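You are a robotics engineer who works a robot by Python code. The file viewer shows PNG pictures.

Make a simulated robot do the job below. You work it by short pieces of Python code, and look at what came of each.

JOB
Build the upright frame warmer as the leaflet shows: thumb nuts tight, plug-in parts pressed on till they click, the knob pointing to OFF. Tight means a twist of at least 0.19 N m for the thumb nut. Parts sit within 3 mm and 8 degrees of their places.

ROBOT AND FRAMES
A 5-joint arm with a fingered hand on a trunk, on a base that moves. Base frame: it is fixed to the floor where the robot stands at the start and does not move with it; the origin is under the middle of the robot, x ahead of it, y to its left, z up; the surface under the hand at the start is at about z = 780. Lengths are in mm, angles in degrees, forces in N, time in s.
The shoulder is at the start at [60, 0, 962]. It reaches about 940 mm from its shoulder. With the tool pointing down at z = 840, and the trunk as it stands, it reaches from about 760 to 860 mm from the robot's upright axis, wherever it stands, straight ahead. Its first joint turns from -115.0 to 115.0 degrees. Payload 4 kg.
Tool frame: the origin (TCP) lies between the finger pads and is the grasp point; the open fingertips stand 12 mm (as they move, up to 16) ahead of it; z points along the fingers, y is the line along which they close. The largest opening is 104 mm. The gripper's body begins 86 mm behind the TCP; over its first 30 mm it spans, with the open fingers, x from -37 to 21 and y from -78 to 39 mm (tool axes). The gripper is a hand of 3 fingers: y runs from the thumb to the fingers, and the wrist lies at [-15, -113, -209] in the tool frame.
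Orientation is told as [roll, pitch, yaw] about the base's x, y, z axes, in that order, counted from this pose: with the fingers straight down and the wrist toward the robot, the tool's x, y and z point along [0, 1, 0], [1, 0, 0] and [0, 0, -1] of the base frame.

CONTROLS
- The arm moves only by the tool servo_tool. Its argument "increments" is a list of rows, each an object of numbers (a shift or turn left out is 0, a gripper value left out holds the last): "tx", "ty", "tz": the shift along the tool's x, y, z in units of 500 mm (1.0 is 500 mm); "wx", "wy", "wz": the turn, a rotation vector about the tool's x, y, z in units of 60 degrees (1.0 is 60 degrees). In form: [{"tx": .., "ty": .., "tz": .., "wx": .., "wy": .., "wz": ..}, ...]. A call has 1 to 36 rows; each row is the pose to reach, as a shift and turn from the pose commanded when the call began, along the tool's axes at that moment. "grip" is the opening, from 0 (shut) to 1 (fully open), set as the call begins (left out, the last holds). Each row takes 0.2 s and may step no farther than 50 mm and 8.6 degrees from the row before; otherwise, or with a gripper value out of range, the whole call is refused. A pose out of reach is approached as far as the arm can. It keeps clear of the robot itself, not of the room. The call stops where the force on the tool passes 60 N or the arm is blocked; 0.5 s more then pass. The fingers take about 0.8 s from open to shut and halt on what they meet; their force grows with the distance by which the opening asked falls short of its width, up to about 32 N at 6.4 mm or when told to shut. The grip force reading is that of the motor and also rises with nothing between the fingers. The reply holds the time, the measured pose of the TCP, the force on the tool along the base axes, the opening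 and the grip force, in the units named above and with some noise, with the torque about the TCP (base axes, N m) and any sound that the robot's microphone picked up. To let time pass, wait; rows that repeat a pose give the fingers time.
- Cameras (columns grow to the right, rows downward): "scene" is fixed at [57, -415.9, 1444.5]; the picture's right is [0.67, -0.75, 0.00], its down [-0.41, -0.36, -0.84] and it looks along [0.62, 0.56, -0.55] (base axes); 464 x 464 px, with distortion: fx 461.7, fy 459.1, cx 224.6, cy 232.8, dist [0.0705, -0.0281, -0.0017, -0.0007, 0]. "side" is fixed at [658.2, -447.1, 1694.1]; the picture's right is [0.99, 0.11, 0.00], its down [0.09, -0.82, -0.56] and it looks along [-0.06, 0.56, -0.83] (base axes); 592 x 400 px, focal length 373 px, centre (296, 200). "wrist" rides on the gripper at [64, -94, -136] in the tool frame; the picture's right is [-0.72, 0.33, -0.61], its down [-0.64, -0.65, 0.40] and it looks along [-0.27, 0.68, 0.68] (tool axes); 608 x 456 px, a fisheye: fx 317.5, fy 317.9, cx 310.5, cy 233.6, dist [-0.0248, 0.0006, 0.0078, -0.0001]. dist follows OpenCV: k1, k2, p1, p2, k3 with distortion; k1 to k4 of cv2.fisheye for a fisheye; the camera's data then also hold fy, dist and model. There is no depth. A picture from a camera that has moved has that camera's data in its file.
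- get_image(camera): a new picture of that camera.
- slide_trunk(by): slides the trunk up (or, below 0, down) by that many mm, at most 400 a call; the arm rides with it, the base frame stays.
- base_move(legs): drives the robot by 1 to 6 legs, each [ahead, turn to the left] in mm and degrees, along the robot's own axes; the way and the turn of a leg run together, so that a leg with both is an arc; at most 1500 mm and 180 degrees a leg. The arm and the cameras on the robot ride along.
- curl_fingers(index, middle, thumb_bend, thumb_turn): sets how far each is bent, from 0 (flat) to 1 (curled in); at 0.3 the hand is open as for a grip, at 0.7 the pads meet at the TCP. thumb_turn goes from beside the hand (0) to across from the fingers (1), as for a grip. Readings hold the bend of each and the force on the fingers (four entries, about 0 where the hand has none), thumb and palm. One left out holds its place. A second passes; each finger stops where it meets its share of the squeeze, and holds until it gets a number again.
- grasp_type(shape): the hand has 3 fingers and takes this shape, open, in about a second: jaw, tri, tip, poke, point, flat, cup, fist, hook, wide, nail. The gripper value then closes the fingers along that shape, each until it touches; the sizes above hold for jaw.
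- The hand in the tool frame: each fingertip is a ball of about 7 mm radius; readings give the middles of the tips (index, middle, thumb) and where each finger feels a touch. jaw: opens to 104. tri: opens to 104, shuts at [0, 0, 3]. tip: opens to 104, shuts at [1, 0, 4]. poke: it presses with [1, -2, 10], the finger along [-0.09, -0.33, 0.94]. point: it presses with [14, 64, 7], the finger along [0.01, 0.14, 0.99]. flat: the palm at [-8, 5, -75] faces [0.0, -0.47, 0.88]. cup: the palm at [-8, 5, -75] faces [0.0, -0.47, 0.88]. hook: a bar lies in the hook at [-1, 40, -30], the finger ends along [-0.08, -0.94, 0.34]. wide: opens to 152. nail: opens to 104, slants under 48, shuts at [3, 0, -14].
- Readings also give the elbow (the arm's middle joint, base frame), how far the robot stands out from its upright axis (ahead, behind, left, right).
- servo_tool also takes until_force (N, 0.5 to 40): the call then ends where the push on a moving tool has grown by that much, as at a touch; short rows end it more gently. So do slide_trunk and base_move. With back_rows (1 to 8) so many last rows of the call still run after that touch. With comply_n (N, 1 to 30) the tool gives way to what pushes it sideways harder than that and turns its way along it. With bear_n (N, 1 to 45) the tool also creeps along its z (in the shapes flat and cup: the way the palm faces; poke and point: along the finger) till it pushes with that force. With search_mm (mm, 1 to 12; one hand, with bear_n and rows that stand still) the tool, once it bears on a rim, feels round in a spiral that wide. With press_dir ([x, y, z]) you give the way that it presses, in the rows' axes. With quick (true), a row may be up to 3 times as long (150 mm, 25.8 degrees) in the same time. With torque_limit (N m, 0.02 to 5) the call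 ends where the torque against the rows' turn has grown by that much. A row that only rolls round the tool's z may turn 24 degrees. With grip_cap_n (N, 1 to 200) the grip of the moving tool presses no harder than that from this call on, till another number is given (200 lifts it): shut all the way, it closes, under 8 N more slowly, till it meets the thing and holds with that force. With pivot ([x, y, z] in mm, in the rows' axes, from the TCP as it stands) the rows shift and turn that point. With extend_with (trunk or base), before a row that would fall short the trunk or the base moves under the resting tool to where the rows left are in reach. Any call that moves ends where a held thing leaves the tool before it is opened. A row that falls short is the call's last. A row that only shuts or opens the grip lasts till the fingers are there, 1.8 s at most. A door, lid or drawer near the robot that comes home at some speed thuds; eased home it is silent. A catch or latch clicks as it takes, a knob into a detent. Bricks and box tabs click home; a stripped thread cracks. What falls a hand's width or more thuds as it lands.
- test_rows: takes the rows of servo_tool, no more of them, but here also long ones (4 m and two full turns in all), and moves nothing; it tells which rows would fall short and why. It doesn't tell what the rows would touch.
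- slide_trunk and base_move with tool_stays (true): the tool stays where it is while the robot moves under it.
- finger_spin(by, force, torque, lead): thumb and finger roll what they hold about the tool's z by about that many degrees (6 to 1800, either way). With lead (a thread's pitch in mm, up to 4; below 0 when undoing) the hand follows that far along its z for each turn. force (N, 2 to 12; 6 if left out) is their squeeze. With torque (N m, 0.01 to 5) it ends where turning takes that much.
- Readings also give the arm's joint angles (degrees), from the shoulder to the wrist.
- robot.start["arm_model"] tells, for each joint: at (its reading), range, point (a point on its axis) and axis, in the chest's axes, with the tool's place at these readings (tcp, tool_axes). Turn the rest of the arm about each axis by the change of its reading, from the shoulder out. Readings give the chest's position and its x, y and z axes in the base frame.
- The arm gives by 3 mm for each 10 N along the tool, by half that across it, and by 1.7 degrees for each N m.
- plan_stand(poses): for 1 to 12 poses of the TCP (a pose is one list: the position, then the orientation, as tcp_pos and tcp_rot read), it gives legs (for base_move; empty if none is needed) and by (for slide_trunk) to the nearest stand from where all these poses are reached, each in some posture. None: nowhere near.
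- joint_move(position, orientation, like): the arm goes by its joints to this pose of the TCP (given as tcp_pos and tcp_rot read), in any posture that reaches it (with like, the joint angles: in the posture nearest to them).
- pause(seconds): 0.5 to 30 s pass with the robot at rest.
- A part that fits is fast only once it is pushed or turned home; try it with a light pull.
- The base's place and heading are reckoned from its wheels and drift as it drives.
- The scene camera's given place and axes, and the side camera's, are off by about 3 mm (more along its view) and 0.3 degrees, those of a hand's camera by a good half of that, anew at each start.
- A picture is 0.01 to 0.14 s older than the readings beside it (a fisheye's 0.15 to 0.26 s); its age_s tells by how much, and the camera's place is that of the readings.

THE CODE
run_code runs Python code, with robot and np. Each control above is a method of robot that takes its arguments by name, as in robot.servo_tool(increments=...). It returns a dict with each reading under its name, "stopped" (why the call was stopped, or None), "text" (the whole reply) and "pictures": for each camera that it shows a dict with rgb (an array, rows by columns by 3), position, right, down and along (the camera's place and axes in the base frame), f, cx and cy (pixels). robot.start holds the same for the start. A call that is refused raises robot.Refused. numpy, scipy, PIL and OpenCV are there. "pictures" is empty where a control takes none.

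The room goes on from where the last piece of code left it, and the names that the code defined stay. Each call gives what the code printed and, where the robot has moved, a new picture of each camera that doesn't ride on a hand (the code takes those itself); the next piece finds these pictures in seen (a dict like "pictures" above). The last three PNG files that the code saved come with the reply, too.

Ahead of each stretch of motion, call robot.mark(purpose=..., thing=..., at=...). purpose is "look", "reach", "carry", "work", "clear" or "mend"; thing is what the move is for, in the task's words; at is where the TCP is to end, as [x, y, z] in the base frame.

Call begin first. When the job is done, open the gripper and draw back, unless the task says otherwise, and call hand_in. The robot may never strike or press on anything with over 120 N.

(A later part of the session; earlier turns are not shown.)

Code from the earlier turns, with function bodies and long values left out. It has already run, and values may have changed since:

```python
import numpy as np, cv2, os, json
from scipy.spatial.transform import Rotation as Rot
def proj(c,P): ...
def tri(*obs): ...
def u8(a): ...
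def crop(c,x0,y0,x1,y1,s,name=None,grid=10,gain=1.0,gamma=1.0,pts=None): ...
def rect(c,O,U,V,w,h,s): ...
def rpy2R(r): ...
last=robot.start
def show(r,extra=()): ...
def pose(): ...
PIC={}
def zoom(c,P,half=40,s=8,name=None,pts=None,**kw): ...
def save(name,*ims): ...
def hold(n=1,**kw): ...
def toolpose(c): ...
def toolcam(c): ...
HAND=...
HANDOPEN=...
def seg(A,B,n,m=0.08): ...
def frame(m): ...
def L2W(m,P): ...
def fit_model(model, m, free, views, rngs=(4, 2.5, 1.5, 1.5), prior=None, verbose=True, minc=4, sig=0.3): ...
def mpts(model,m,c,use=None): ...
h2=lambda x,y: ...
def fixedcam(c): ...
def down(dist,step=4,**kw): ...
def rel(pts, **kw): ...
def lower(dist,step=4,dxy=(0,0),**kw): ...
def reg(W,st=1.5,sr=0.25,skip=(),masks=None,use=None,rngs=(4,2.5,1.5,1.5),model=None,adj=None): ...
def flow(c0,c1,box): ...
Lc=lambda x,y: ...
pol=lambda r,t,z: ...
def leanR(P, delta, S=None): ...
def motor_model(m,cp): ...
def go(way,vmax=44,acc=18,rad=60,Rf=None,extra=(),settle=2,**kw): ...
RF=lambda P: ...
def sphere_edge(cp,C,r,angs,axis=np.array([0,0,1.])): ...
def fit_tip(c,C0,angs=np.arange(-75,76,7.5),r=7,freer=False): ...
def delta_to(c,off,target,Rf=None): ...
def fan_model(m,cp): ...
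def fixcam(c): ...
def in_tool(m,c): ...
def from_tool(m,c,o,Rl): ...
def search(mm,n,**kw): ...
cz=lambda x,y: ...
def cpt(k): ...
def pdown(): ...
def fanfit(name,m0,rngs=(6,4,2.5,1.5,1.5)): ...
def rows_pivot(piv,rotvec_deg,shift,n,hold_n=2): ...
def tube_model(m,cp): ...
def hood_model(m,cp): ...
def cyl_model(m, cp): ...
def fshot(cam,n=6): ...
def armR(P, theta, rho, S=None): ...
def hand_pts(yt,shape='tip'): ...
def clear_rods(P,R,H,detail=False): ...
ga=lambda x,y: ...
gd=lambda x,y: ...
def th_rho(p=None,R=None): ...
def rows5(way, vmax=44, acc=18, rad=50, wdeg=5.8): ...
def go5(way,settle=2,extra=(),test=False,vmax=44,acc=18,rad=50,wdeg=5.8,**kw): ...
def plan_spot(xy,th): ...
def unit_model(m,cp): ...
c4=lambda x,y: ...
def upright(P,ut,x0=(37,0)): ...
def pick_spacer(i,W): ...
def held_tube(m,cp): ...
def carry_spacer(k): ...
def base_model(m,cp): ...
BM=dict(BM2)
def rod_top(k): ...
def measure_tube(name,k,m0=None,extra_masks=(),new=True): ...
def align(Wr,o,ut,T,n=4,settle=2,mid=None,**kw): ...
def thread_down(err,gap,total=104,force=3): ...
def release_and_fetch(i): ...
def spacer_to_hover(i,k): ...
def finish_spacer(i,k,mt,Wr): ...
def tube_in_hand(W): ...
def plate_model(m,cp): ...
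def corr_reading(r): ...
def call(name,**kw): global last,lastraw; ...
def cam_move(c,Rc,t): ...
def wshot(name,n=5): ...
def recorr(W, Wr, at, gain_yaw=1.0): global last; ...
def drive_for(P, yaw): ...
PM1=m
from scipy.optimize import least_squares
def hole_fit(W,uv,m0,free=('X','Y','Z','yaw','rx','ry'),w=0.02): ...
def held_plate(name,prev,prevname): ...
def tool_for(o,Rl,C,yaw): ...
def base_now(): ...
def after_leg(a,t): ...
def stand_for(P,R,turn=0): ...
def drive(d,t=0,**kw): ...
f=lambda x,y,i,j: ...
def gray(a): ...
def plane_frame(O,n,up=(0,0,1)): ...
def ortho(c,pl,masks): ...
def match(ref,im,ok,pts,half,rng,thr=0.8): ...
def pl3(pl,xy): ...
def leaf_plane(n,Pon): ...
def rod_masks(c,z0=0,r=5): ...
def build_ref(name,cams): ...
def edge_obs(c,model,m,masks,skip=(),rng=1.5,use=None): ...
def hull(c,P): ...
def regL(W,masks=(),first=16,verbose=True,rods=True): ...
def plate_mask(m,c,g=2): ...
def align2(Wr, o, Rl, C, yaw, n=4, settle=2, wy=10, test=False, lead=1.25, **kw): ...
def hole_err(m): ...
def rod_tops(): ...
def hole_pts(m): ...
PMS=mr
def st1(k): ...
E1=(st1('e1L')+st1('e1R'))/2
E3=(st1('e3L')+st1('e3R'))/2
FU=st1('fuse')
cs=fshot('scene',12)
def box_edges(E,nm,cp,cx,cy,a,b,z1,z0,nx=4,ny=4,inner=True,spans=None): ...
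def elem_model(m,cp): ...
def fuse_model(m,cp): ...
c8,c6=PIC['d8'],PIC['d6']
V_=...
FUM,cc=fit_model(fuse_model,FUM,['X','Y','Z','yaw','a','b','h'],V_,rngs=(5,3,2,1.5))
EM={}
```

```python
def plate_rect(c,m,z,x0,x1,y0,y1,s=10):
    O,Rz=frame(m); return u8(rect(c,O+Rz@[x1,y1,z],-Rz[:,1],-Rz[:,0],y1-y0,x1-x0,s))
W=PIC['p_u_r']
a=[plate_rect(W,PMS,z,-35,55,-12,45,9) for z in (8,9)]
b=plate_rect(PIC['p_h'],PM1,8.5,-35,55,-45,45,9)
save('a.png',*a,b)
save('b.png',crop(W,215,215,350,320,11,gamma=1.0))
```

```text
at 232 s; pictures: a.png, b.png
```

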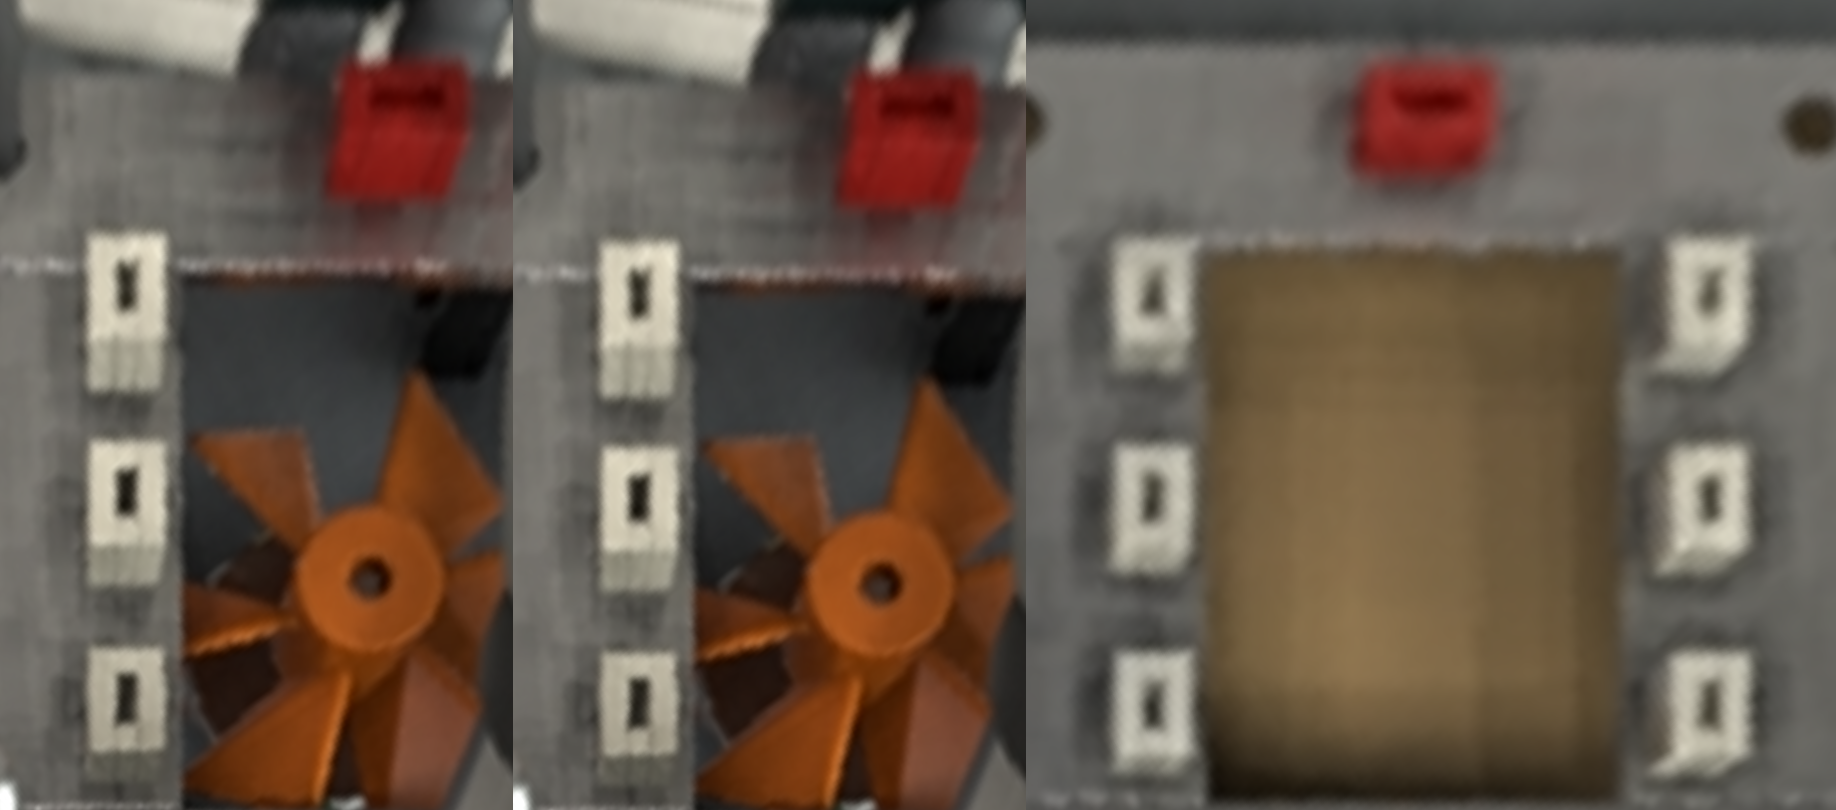

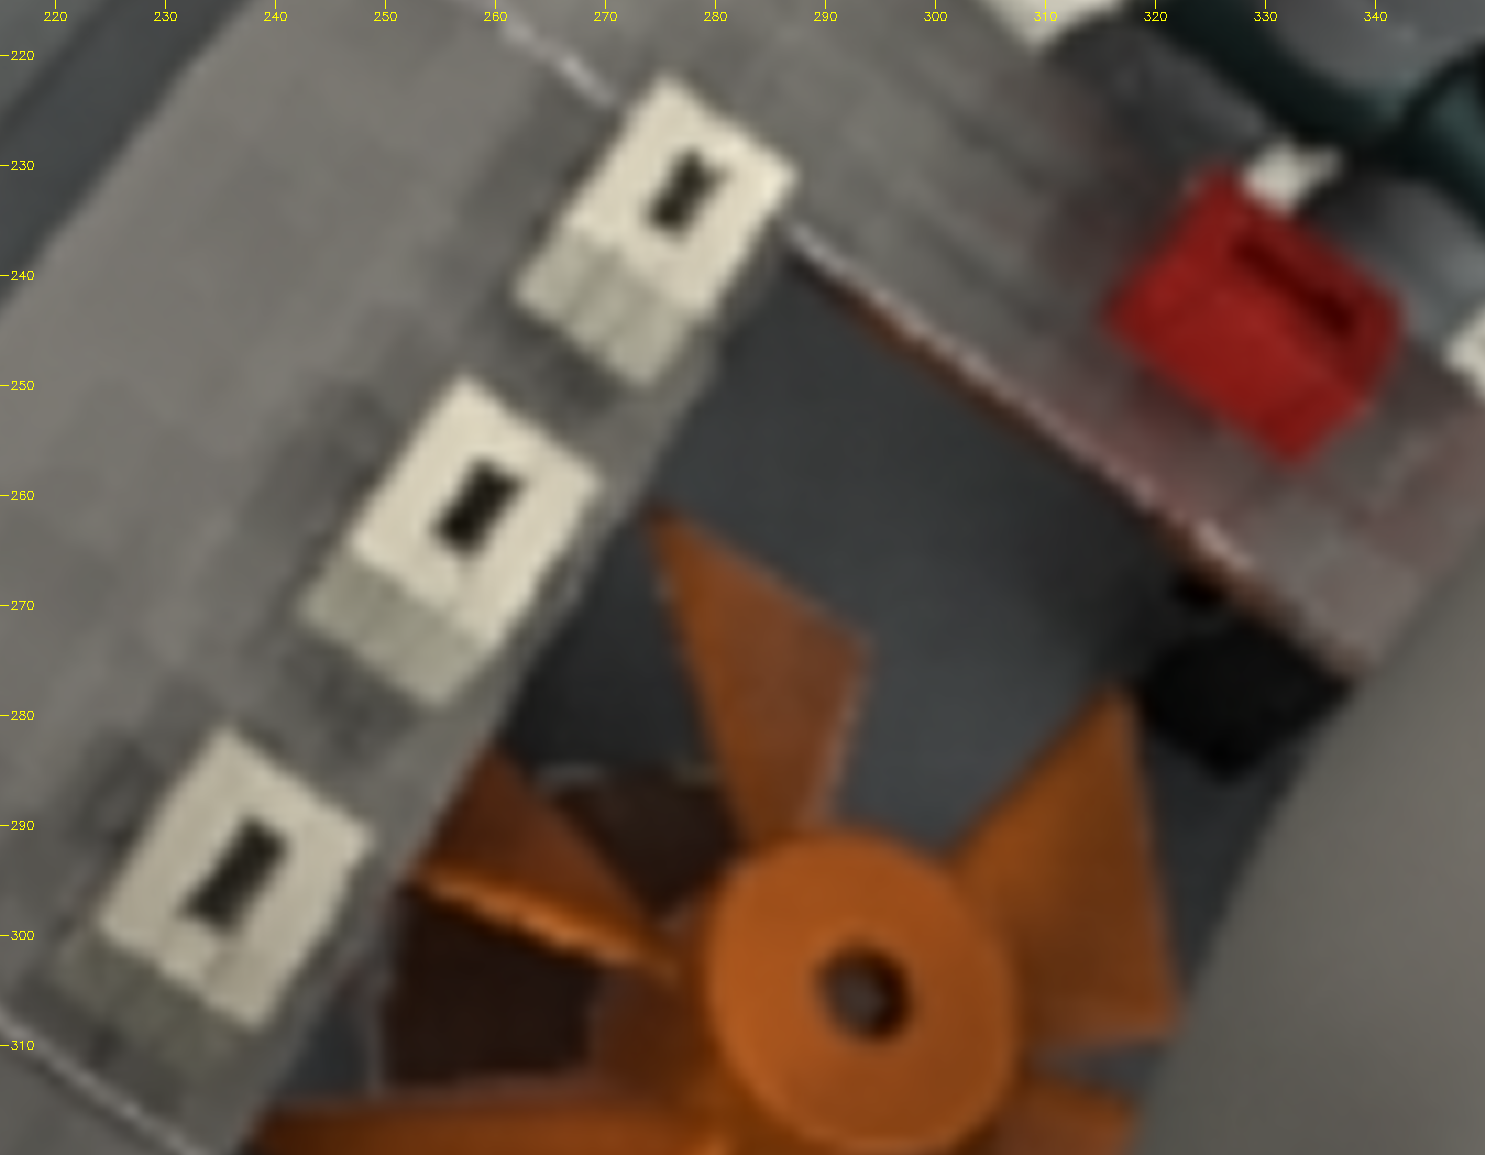

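```python
recorr(PIC['p_u'],PIC['p_u_r'],[700,340,850])
FUM.update(X=630.9,Y=41.3,Z=812.8,a=5.5,b=7.5,h=15)
def plain(yaw): return rpy2R([0,0,yaw])
Pt=np.array([FUM['X'],FUM['Y'],852.]); d,x,H0,S2=stand_for(Pt,plain(-2.6)); print(d,x,H0,S2)
p,R=pose(); x0=th_rho()
way=[[p[0],p[1],935,*x0],[660,190,930,37,0],[*H0,37,0]]
Q=go5(way,test=True,rad=45); print(np.round(Q[:,:3]).tolist())
robot.mark(purpose='clear',thing='heater frame',at=[p[0],p[1],935])
hold(1,grip=0.84)
assert last['gripper_width']>120 and max(last['finger forces'])<0.5
robot.mark(purpose='reach',thing='fuse',at=list(Pt))
go5(way,rad=45,settle=0)
drive(d)
r=call('grasp_type',shape='tri'); show(r,['fingertips'])
W=wshot('u_h')
m,_=fit_model(fuse_model,FUM,['X','Y'],[dict(cam=W,masks=[HANDOPEN])],rngs=(8,5,3,2,1.5))
save('a.png',crop(W,0,100,440,456,2.6,gamma=0.9,grid=50,pts=mpts(fuse_model,m,W)))
```

```text
recorr by [ 0.37 -1.18  0.  ] -0.02  total at 700,200: [ 1.1 -3.6  0. ] -0.35
38.758493287794636 [37.  0.] [623.2958944   79.30524148 852.        ] [  98.17703473   50.47535093 1033.1       ]
14 every row is in reach
fingertips at the last pose, as now bent (base frame): [[678.0, 86.0, 849.0], [674.0, 69.0, 848.0], [556.0, 83.0, 853.0]]
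[[705.0, 345.0, 859.0], [705.0, 345.0, 884.0], [703.0, 338.0, 920.0], [694.0, 307.0, 934.0], [684.0, 272.0, 933.0], [674.0, 238.0, 932.0], [664.0, 203.0, 928.0], [653.0, 168.0, 914.0], [642.0, 136.0, 892.0], [632.0, 106.0, 871.0], [626.0, 87.0, 857.0], [623.0, 79.0, 852.0]]
stopped=None | time=232.9 | tcp_pos=[705.7, 343.2, 849.4] | tcp_rot=[8.9, -0.2, 9.15] | contact_force=[-0.3, -0.1, -0.8] | ft_torque=[0.01, 0.0, 0.0] | gripper_width=130.0 | grip_force=0.1 | fingertips=[[5.9, 71.5, -5.0], [-10.6, 71.2, -4.8], [-1.5, -72.1, -5.3]] | finger forces=[0.1, 0.0, 0.0, 0.1, 0.1, 0.0]
   > mean force: [0.18, 0.03, -0.28]
   > joints allow a turn about the tool's z of: [0.0, 0.0]
stopped=None | time=235.7 | tcp_pos=[622.8, 80.5, 851.9] | tcp_rot=[-0.1, 0.2, -2.55] | contact_force=[0.0, -0.5, 0.5] | ft_torque=[0.0, 0.01, 0.01] | gripper_width=130.1 | grip_force=0.1
   > joints allow a turn about the tool's z of: [0.0, 0.0]
stopped=None | time=237.0 | tcp_pos=[630.3, 42.1, 851.3] | tcp_rot=[-0.1, 0.2, -2.55] | contact_force=[-0.3, -0.1, -0.2] | ft_torque=[0.05, 0.01, -0.03] | gripper_width=130.1 | grip_force=0.0 | robot x, y, heading=[88.8, 110.2, -78.3]
shoulder [  98.8   50.7 1032.2]
stopped=None | time=237.9 | tcp_pos=[630.3, 42.6, 851.3] | tcp_rot=[-0.2, 0.2, -2.45] | contact_force=[-1.0, 0.5, 0.4] | ft_torque=[-0.01, 0.0, -0.03] | gripper_width=97.1 | grip_force=0.1 | fingertips=[[8.6, 59.4, 3.3], [-8.2, 59.9, 4.3], [-0.5, -59.6, 0.8]]
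u_h tool by camera [630.5  41.1 852.3] [-0.01  0.31 -2.42]
{'X': '631.35±0.18', 'Y': '41.09±0.16'}
  view n 28 med 0.21 adj [0. 0. 0. 0. 0. 0.]
at 238 s; pictures: scene, side, a.png
```

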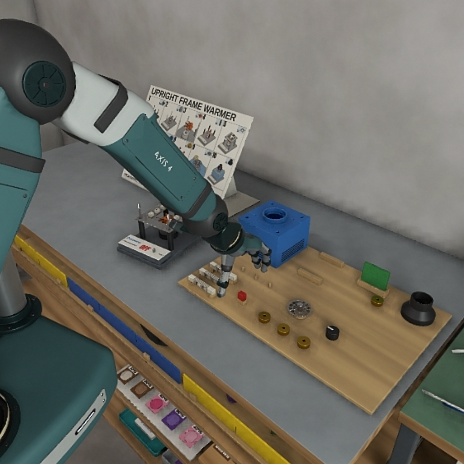

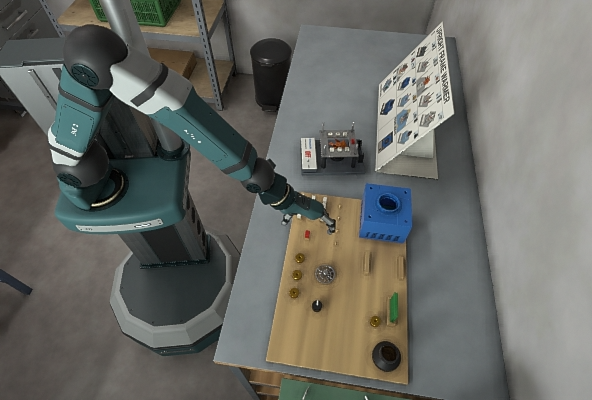

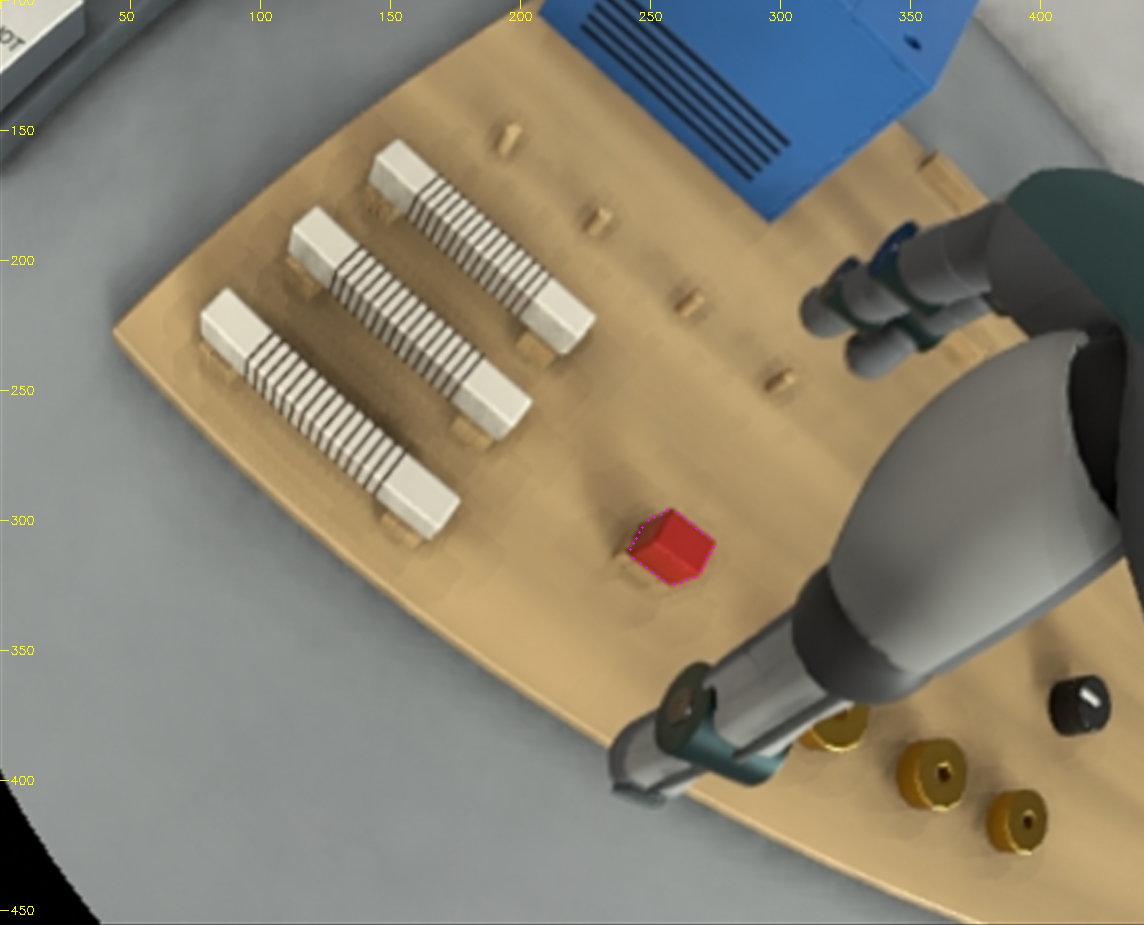

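```python
def kit_model(m,cp):
    E={}
    for j,nm in enumerate(('e1','e2','e3')):
        if nm in m.get('gone',()): continue
        box_edges(E,nm,cp,(j-1)*m['pitch'],0,m['a'],m['b'],0,-m['h'],4,7,inner=False,spans=[(0,0.2),(0.8,1)])
    if 'f' not in m.get('gone',()): box_edges(E,'f',cp,m['fx'],m['fy'],m['fa'],m['fb'],m['fh']-m['h'],-m['h'],5,6,inner=False)
    return E
KM=dict(X=636.1,Y=130.7,Z=809.8,yaw=-2.6,pitch=33.2,a=4.9,b=37.6,h=11.5,fx=-1,fy=-89.5,fa=5.6,fb=7.6,fh=15)
vs=[dict(cam=PIC[k],masks=[HAND,HANDOPEN] if k=='u_h' else ([HAND] if k[0]=='s' else []),st=1.2,sr=0.15) for k in ('u_h','d8','d7','d6','s1h','s2h','s3h')]
KM,cc=fit_model(kit_model,KM,['X','Y','Z','yaw','pitch','a','b','h','fx','fy','fa','fb','fh'],vs,rngs=(3,2,1.5,1.2))
Wk=cc[0]; Fc=L2W(KM,np.array([[KM['fx'],KM['fy'],KM['fh']-KM['h']]]))[0]; p,R=toolpose(Wk); print(Fc,R.T@(Fc-p))
save('a.png',crop(Wk,60,130,300,340,5,grid=50,pts=mpts(kit_model,KM,Wk)))
```

```text
{'X': '636.35±0.62', 'Y': '130.53±0.47', 'Z': '810.14±0.91', 'yaw': '-2.62±0.07', 'pitch': '32.97±0.15', 'a': '4.82±0.04', 'b': '37.74±0.18', 'h': '10.89±0.14', 'fx': '-1.91±0.10', 'fy': '-89.54±0.40', 'fa': '5.76±0.07', 'fb': '7.62±0.07', 'fh': '14.67±0.21'}
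  view n 135 med 0.09 adj [-0.35 -0.36  0.03 -0.06  0.04  0.08]
  view n 108 med 0.1 adj [ 0.42 -0.42 -0.03 -0.04  0.03 -0.  ]
  view n 134 med 0.07 adj [-0.61  0.13  0.39  0.1   0.02 -0.02]
  view n 61 med 0.11 adj [ 0.49 -0.69  0.84 -0.01  0.02  0.02]
  view n 128 med 0.11 adj [-0.65  0.13 -0.76  0.03 -0.   -0.06]
  view n 139 med 0.16 adj [-0.19  1.11  0.15  0.03  0.04 -0.03]
  view n 128 med 0.19 adj [ 0.9   0.11 -0.62 -0.01  0.04 -0.07]
[630.34855479  41.16555914 813.91630601] [ 0.49155012  0.41419036 38.40358914]
at 238 s; pictures: a.png
```

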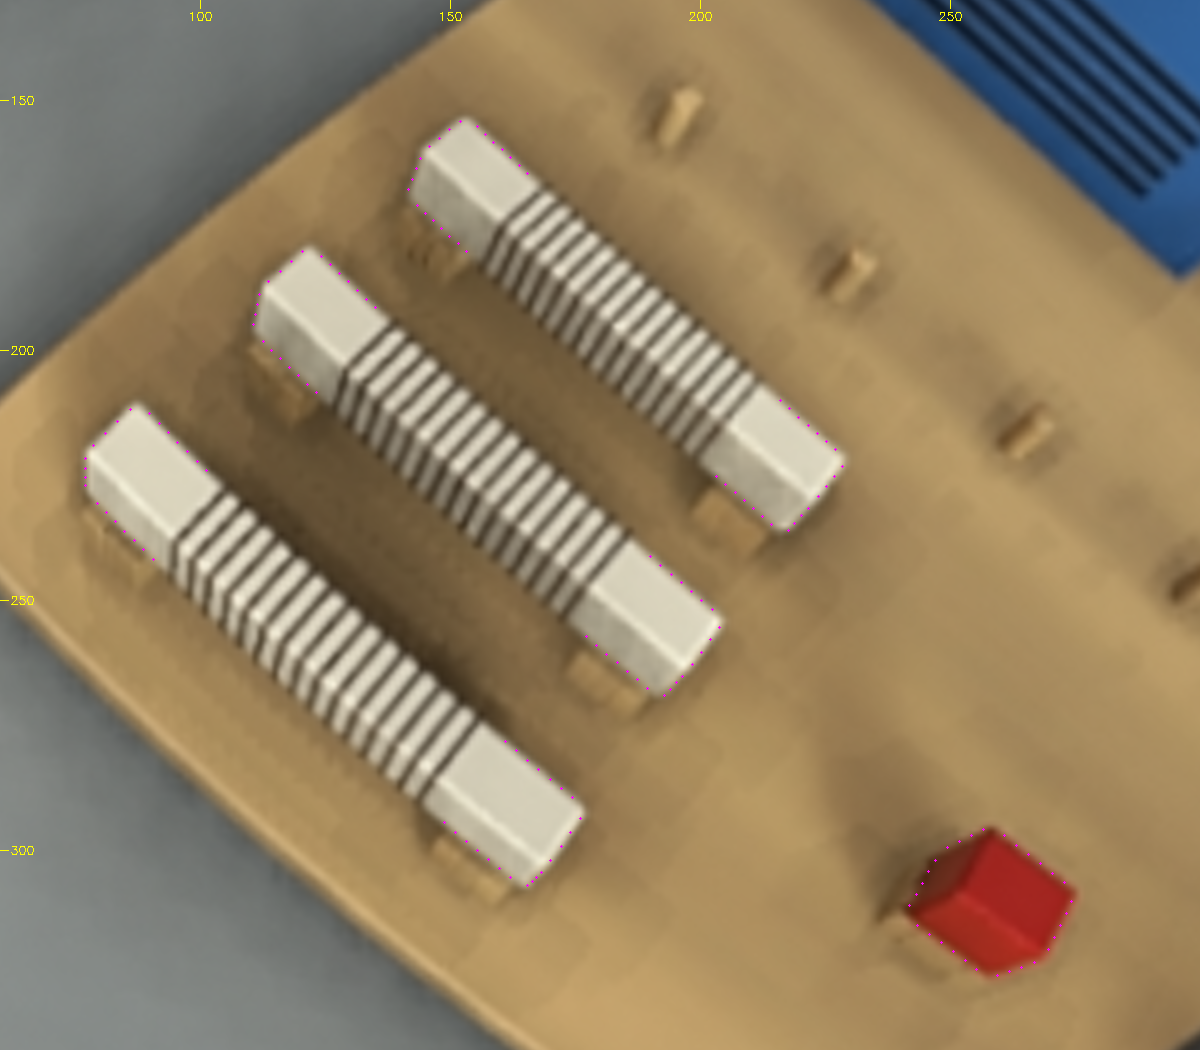

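```python
robot.mark(purpose='reach',thing='fuse',at=[631,41,812])
d=delta_to(Wk,[0,-0.8,-1.6],Fc); print(d); p,_=pose()
go([p+d],acc=9,grip=0.27,settle=1)
hold(1,grip=0,grip_cap_n=14); print(last['touch'])
W=wshot('u_g')
FUM=dict(X=Fc[0],Y=Fc[1],Z=Fc[2],yaw=KM['yaw'],a=KM['fa'],b=KM['fb'],h=KM['fh'])
_,cc=fit_model(kit_model,dict(KM,gone=['f']),[],[dict(cam=W,masks=[HAND],st=2,sr=0.2)],rngs=(5,3,2,1.5)); Wg=cc[0]; print(in_tool(FUM,Wg))
save('a.png',zoom(Wg,Fc,45,11,pts=mpts(fuse_model,FUM,Wg),gamma=0.8))
```

```text
[  0.99777315   0.40961269 -40.00791895]
stopped=None | time=240.2 | tcp_pos=[630.7, 42.4, 811.7] | tcp_rot=[-0.2, 0.2, -2.45] | contact_force=[0.8, -0.5, 0.1] | ft_torque=[0.02, -0.02, 0.02] | gripper_width=30.3 | grip_force=0.1
   > joints allow a turn about the tool's z of: [0.0, 0.0]
stopped=None | time=241.7 | tcp_pos=[630.9, 42.4, 811.7] | tcp_rot=[-0.2, 0.2, -2.45] | contact_force=[0.9, 0.4, 0.9] | ft_torque=[0.02, 0.03, 0.02] | gripper_width=10.7 | grip_force=14.0 | fingertips=[[8.5, 10.1, 3.7], [-8.5, 9.7, 3.8], [-0.1, -13.2, 2.6]] | finger forces=[4.6, 3.4, 0.1, 0.0, 7.2, 0.0]
   > mean force: [0.33, 0.07, 0.15]
   > touch: [[8.3, 5.6, 3.9], [-8.5, 5.2, 3.4], [-0.3, -7.8, 2.1]]
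   > joints allow a turn about the tool's z of: [0.0, 0.0]
[[8.3, 5.6, 3.9], [-8.5, 5.2, 3.4], [-0.3, -7.8, 2.1]]
u_g tool by camera [630.5  41.1 812.1] [-0.13  0.2  -2.4 ]
{}
  view n 132 med 0.08 adj [0.93 0.05 0.73 0.02 0.08 0.03]
(array([-0.07318398, -1.03224749, -1.09371299]), array([[-0.00444874,  0.99998844, -0.00182555],
       [ 0.9999774 ,  0.00443947, -0.00504925],
       [-0.00504109, -0.00184797, -0.99998559]]))
at 242 s; pictures: scene, side, a.png
```

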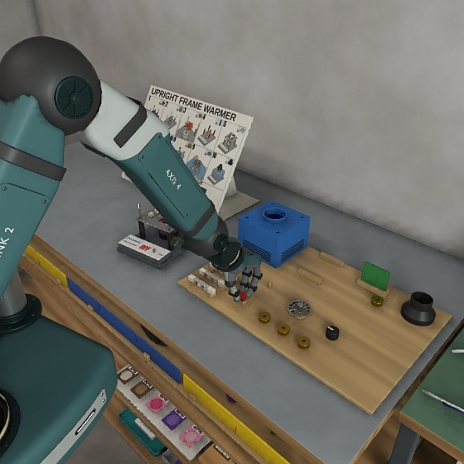

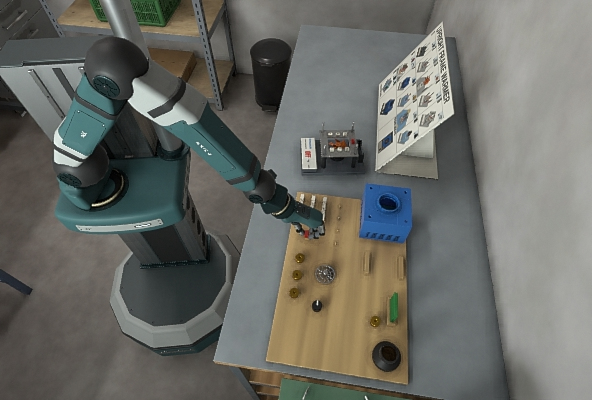

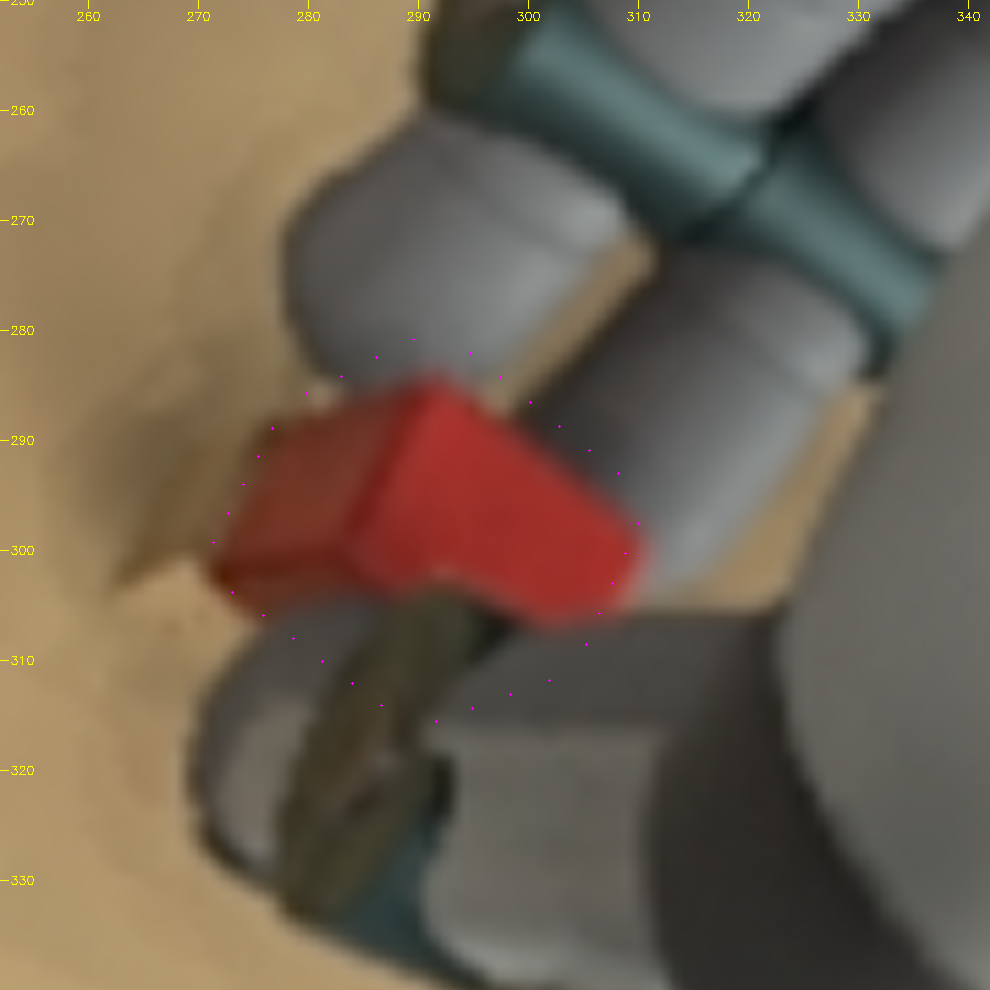

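```python
RS=L2W(PMS,np.array([[44,0,8.]]))[0]; print(RS)
Pt=np.array([RS[0],RS[1],935.]); d,x,H0,S2=stand_for(Pt,plain(BM['yaw'])); print(d,x,H0,S2)
robot.mark(purpose='carry',thing='fuse',at=list(Pt))
p,_=pose()
go([[p[0],p[1],870],H0],acc=9,rad=35,extra=['finger forces'])
assert not last['stopped']
W=wshot('u_c')
save('a.png',crop(W,250,250,340,340,11,gamma=0.8))
```

```text
[742.01068507 347.02646382 862.50941313]
-195.4747538277761 [37.  0.] [780.45898974 155.37024229 935.        ] [  60.52684633  242.29172267 1032.2       ]
stopped=None | time=244.8 | tcp_pos=[780.5, 154.7, 935.3] | tcp_rot=[0.2, -0.4, 7.15] | contact_force=[0.0, -0.7, 0.2] | ft_torque=[-0.02, 0.03, -0.01] | gripper_width=3.1 | grip_force=12.8 | finger forces=[3.8, 10.5, 0.0, 0.0, 11.2, 0.1]
   > mean force: [-0.18, 0.36, 0.03]
   > touch: [[5.3, 3.9, 3.3], [-6.8, 5.0, 5.0], [-1.3, -4.1, 3.0]]
   > joints allow a turn about the tool's z of: [0.0, 0.0]
u_c tool by camera [780.2 152.8 938.1] [ 0.19 -0.29  7.13]
at 245 s; pictures: scene, side, a.png
```

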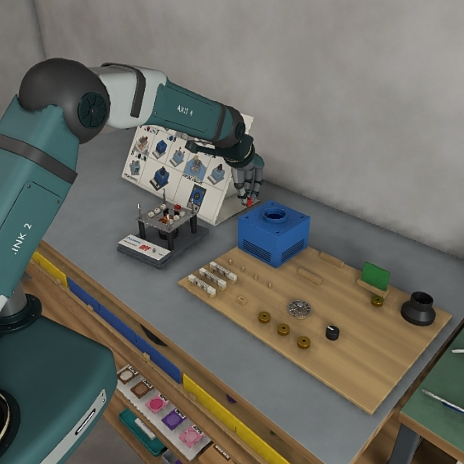

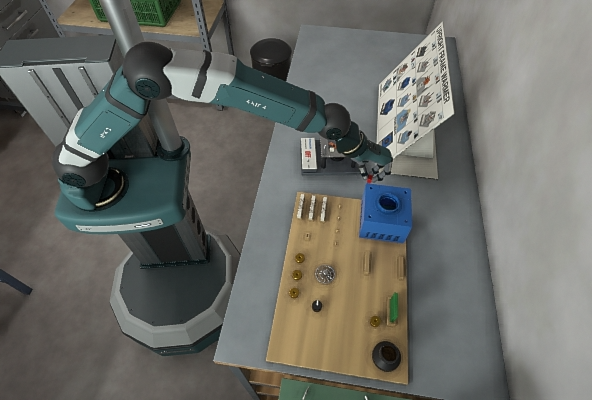

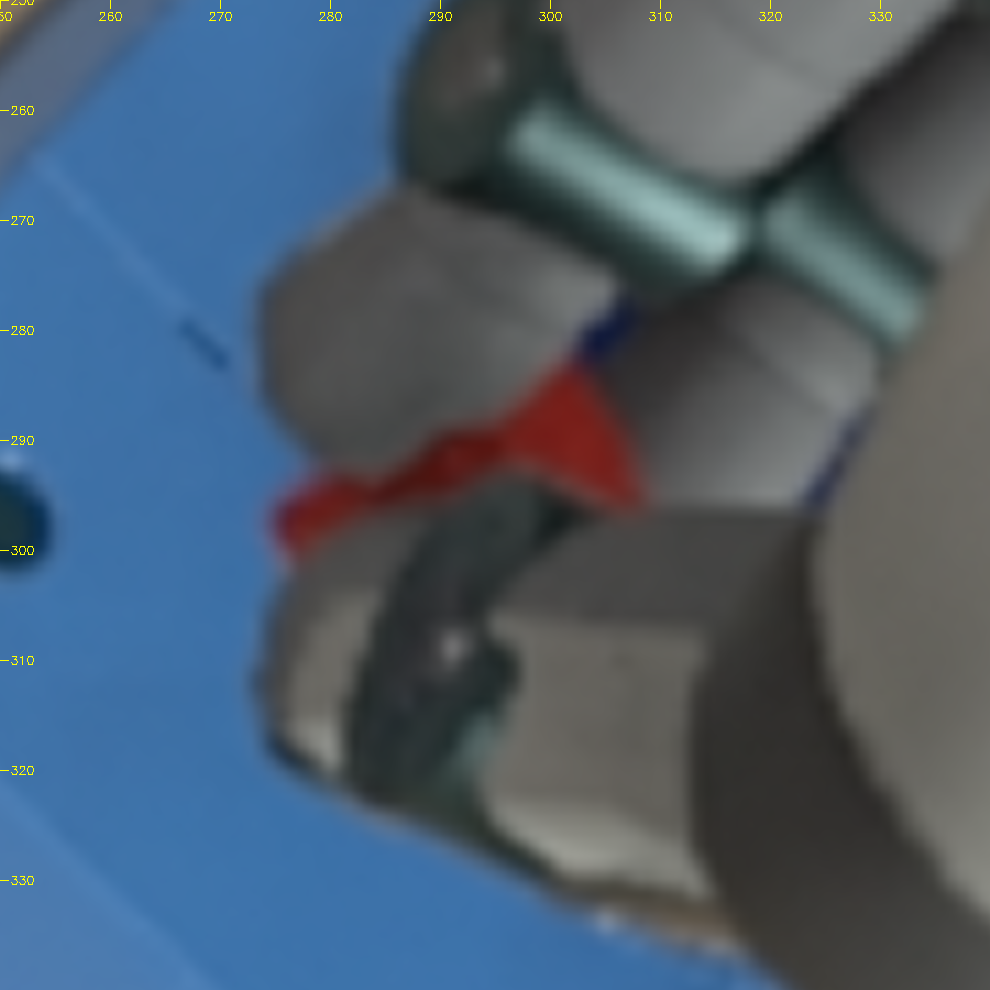

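```python
print(last['fingertips'],last['bend'])
cs=fshot('scene',20); cd=fshot('side',20); W=wshot('u_c',20); p,R=toolpose(W)
save('a.png',zoom(cs,p+[0,0,-8],14,32,gamma=0.8),zoom(cd,p+[0,0,-8],14,32,gamma=0.8))
save('b.png',crop(W,265,270,325,320,22,gamma=0.7))
```

```text
[[8.5, 4.7, 3.7], [-8.4, 8.3, 4.3], [-0.1, -10.1, 1.5]] [0.71, 0.68, 0.68, 1.0]
u_c tool by camera [780.2 152.8 938.1] [ 0.19 -0.29  7.13]
at 245 s; pictures: a.png, b.png
```

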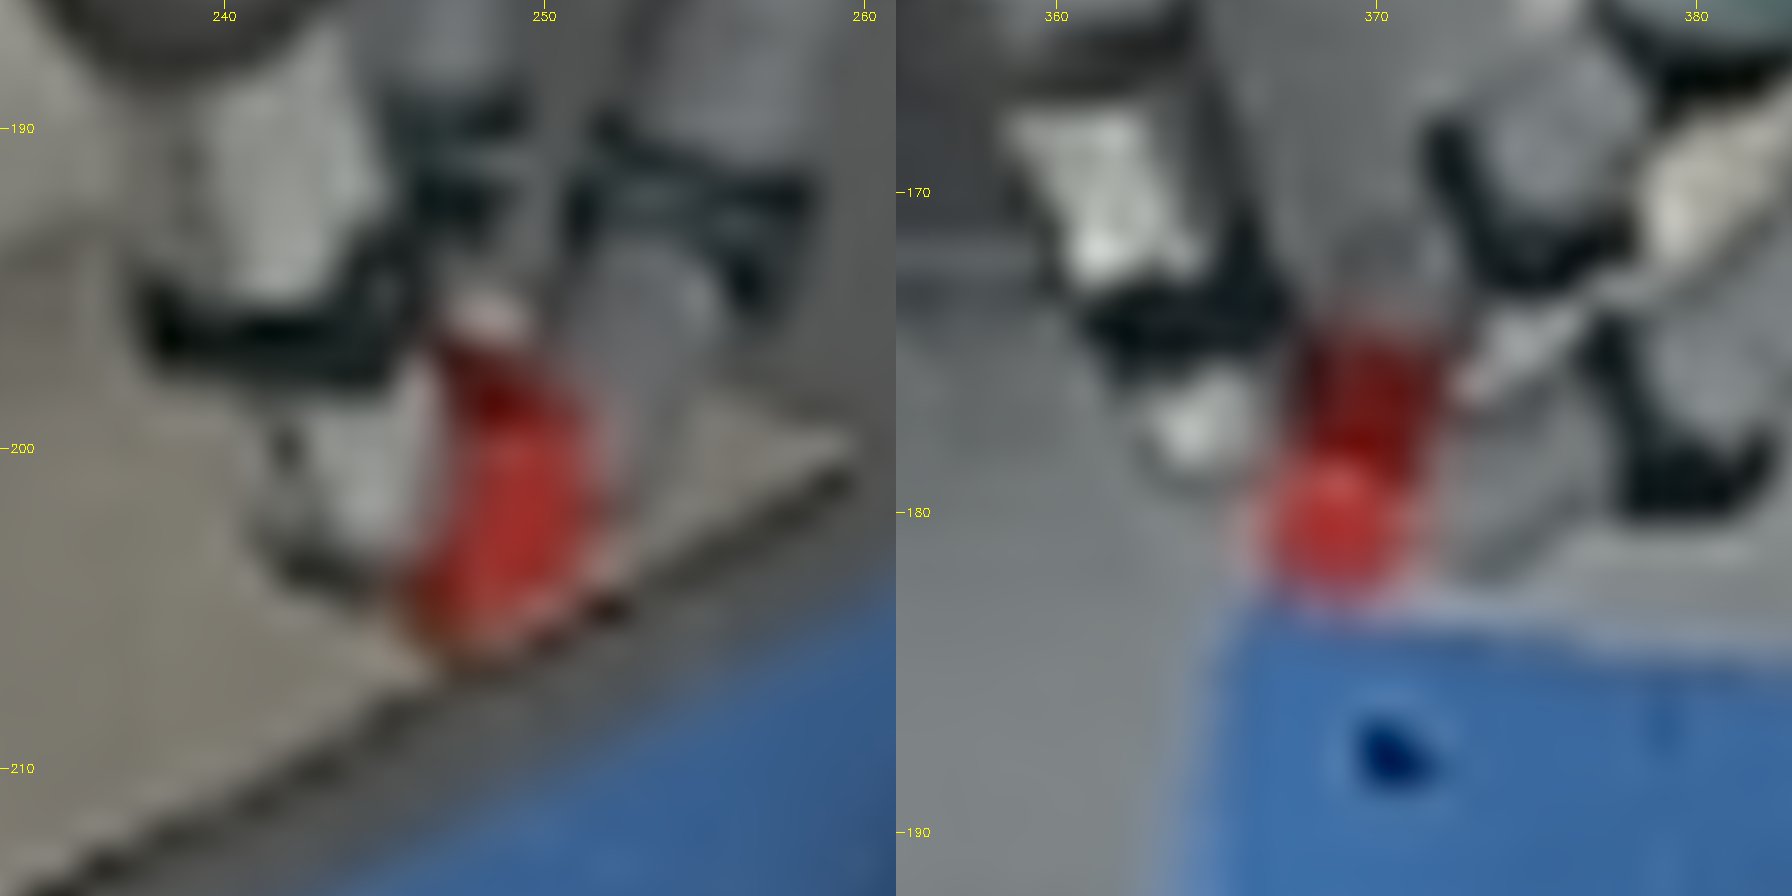

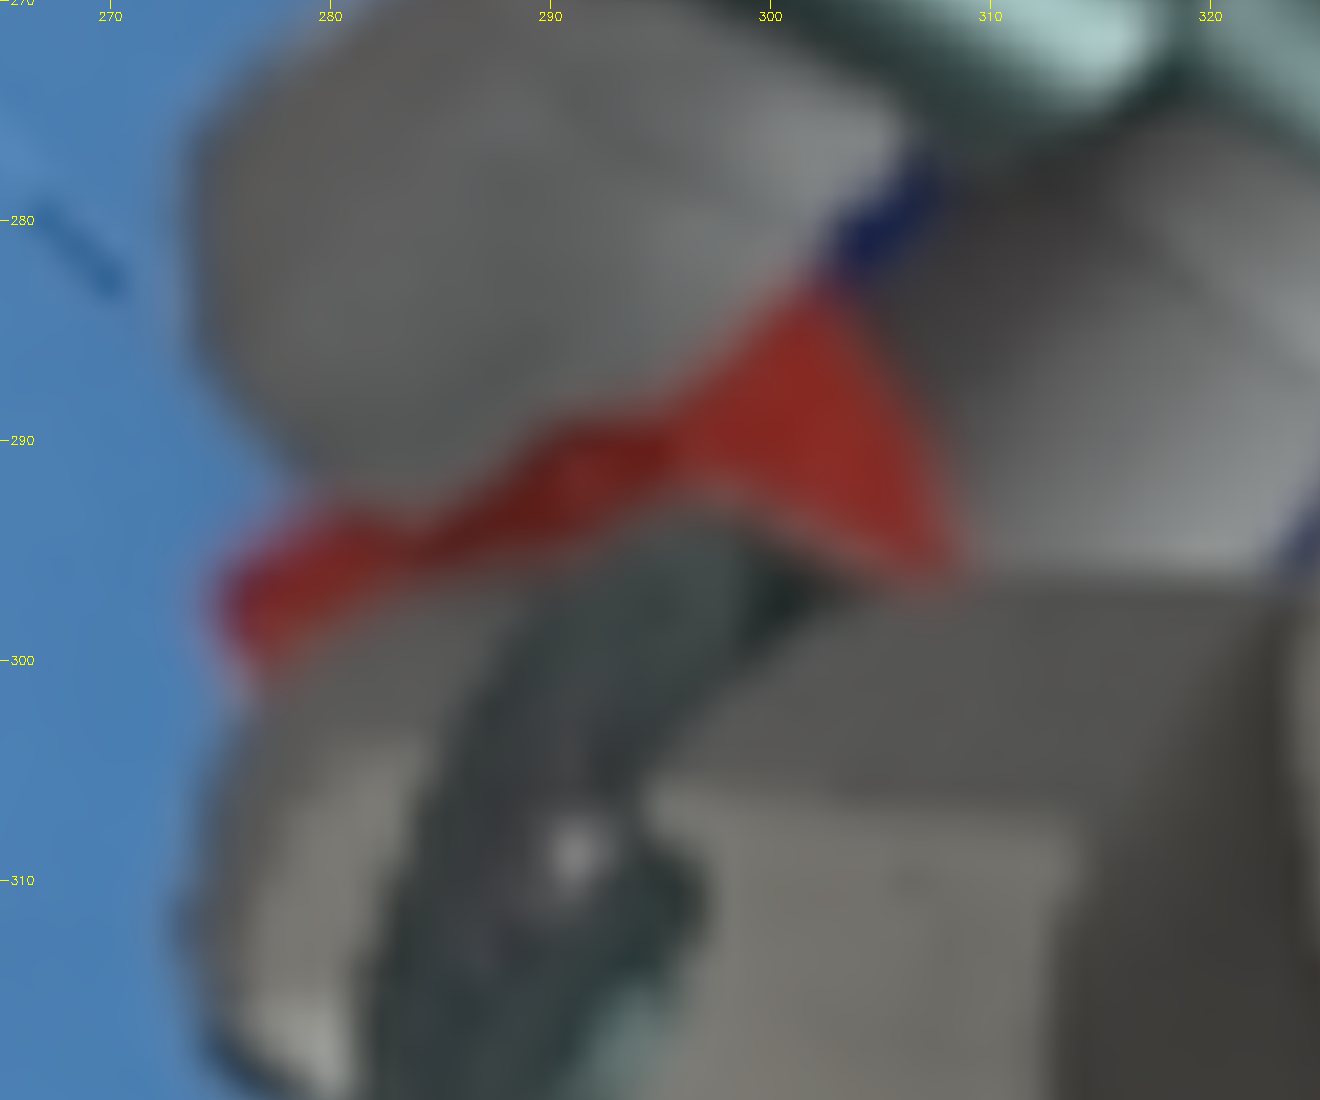

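```python
W=PIC['u_c']; Wr=regL(W,[HAND],first=18)
armmask_s=np.array([[0,50],[130,60],[260,110],[268,210],[225,212],[170,140],[120,140],[60,260],[0,260]],float)
try:
    csr=regL(cs,[armmask_s],first=8); cdr=regL(cd,[np.array([[130,40],[330,100],[395,150],[395,185],[340,185],[280,130],[130,100]],float)],first=8)
except Exception as e: print('err',e)
print(csr['position']-cs['position'],cdr['position']-cd['position'])
p,R=toolpose(Wr)
tips=p+np.array(last['fingertips'])@R.T
save('a.png',zoom(cs,p+[0,0,-8],14,32,gamma=0.8,pts=tips),zoom(cd,p+[0,0,-8],14,32,gamma=0.8,pts=tips))
print(proj(cs,p),proj(csr,p),proj(cd,p),proj(cdr,p))
```

```text
regL {'leaf': 34, 'panel': 0} med 0.024 adj [ 0.18  0.44 -0.83 -0.09  0.05  0.05] sd [0.18 0.08 0.17] tool [780.4  153.29 937.3 ] [ 0.11 -0.23  7.19]
regL {'leaf': 21, 'panel': 3} med 0.053 adj [-1.58 -3.39  5.23 -0.13  0.05  0.08] sd [1.03 1.04 1.74] tool [ 147.17 -327.87 1322.41] [43.8  -9.85 22.2 ]
regL {'leaf': 78, 'panel': 1} med 0.08 adj [-1.37  0.42  1.76 -0.08 -0.15  0.05] sd [0.67 0.45 0.73] tool [ 638.39 -383.35 1527.69] [36.46 11.32 76.67]
[-1.58072429 -3.38526715  5.2334557 ] [-1.36882287  0.41914054  1.75999394]
[247.34568183 198.10479214] [246.84921045 198.44303755] [370.03930883 176.22708067] [369.91441025 176.33010391]
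at 245 s; pictures: a.png
```

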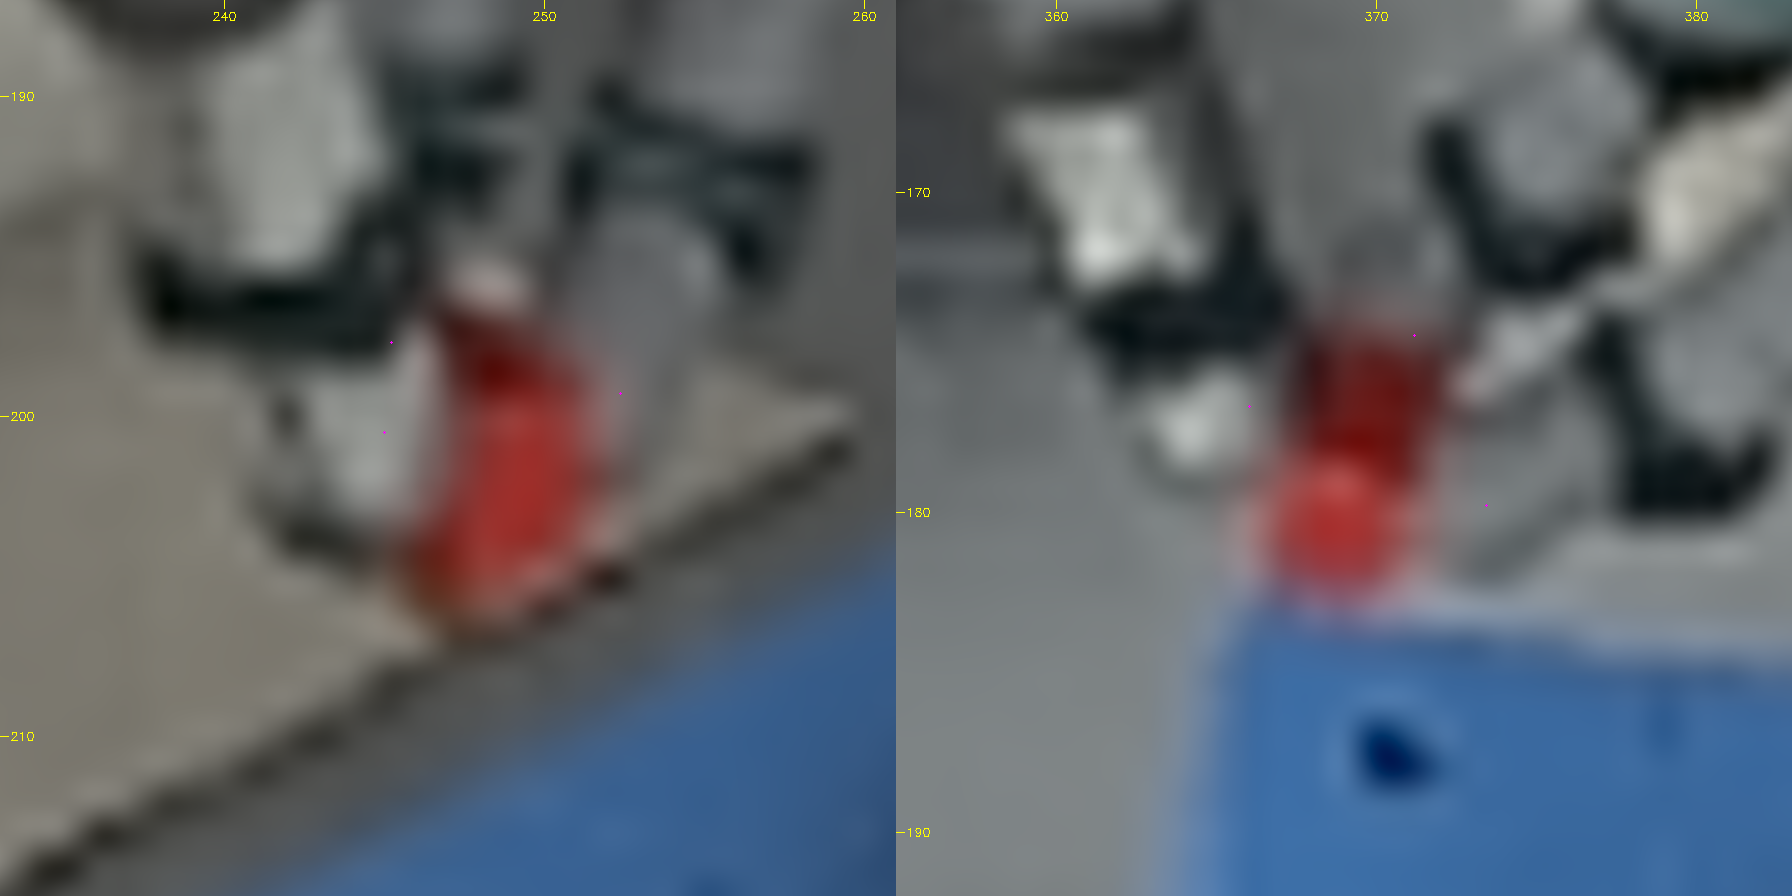

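```python
fa,fb,fh=5.6,7.5,14.8
def fuse_frame(x):   # x: top centre in tool, rotation vector (deg) from the upright hold
    Rl=Rot.from_rotvec(np.radians(x[3:6])).as_matrix()@np.array([[0,1,0],[1,0,0],[0,0,-1.]]); return np.array(x[:3]),Rl
tc=toolcam(W); p,R=toolpose(Wr); tch=np.array(last['touch'])
def dline(uv,A,B): 
    a,b=proj(tc,np.array([A,B])); t=(b-a)/np.linalg.norm(b-a); return (uv[0]-a[0])*t[1]-(uv[1]-a[1])*t[0]
def resf(x):
    o,Rl=fuse_frame(x); C=lambda a,b,c:o+Rl@np.array([a*fa,b*fb,-c*fh]); r=[]
    for uv in ((303.2,284.8),(305.8,289.6),(308.3,294.5)): r.append(dline(uv,C(1,1,0),C(1,-1,0))/0.4)
    r.append(dline((296,290.3),C(1,1,0),C(-1,1,0))/0.8)
    r+=list((proj(tc,C(-1,1,1))-[274.3,297.5])/0.6)
    r.append(dline((278.5,293.7),C(1,1,1),C(-1,1,1))/0.6); r.append(dline((276.6,301.3),C(-1,1,1),C(-1,-1,1))/0.6)
    L=(tch-o)@Rl; r+=[(L[1,0]-fa+0.5)/1.0,(L[2,0]+fa-0.5)/1.0,(L[0,1]-fb+0.3)/1.2]
    r+=list((proj(cdr,p+R@C(0,-1,0.5))-[368.6,180.6])/0.4); r+=list((proj(csr,p+R@C(0,-1,0.5))-[249.2,202])/0.5)
    return np.array(r)
s=least_squares(resf,[-2,0,-1,0,0,30]); xf=s.x; print(xf.round(1),s.fun.round(1),np.sqrt(np.diag(np.linalg.inv(s.jac.T@s.jac))).round(1))
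o,Rl=fuse_frame(xf); print(Rot.from_matrix(R@Rl).as_euler('xyz',degrees=True))
def wire(o,Rl,blade=7):
    P=[]
    for s1 in(1,-1):
        for s2 in (1,-1):
            for t in np.linspace(-1,1,9): P+=[[s1*fa,s2*fb,-(t+1)/2*fh],[s1*fa,t*fb,-(s2+1)/2*fh],[t*fa,s1*fb,-(s2+1)/2*fh]]
    P+=[[0,t*3.8,-fh-blade] for t in np.linspace(-1,1,5)]
    return o+np.array(P)@Rl.T
Pw=p+wire(o,Rl)@R.T
save('a.png',zoom(csr,p+[0,0,-8],10,32,gamma=0.8,pts=Pw),zoom(cdr,p+[0,0,-8],10,32,gamma=0.8,pts=Pw),crop(Wr,262,272,322,322,13,gamma=0.7,pts=Pw))
```

```text
[-4.  -1.2 -1.6  0.4 10.7 16.6] [ 0.2 -0.3 -1.1  0.7 -0.3 -0.   0.6  0.1  1.9  1.7  1.7  0.3  1.   0.9
  1.8] [0.4 0.8 0.6 4.9 2.3 3.1]
[10.63166742  1.69199492 -9.23405714]
at 245 s; pictures: none, as the robot has not moved
```

View /tmp/a.png

```text
The path /tmp/a.png does not exist. Please provide a valid path.
```

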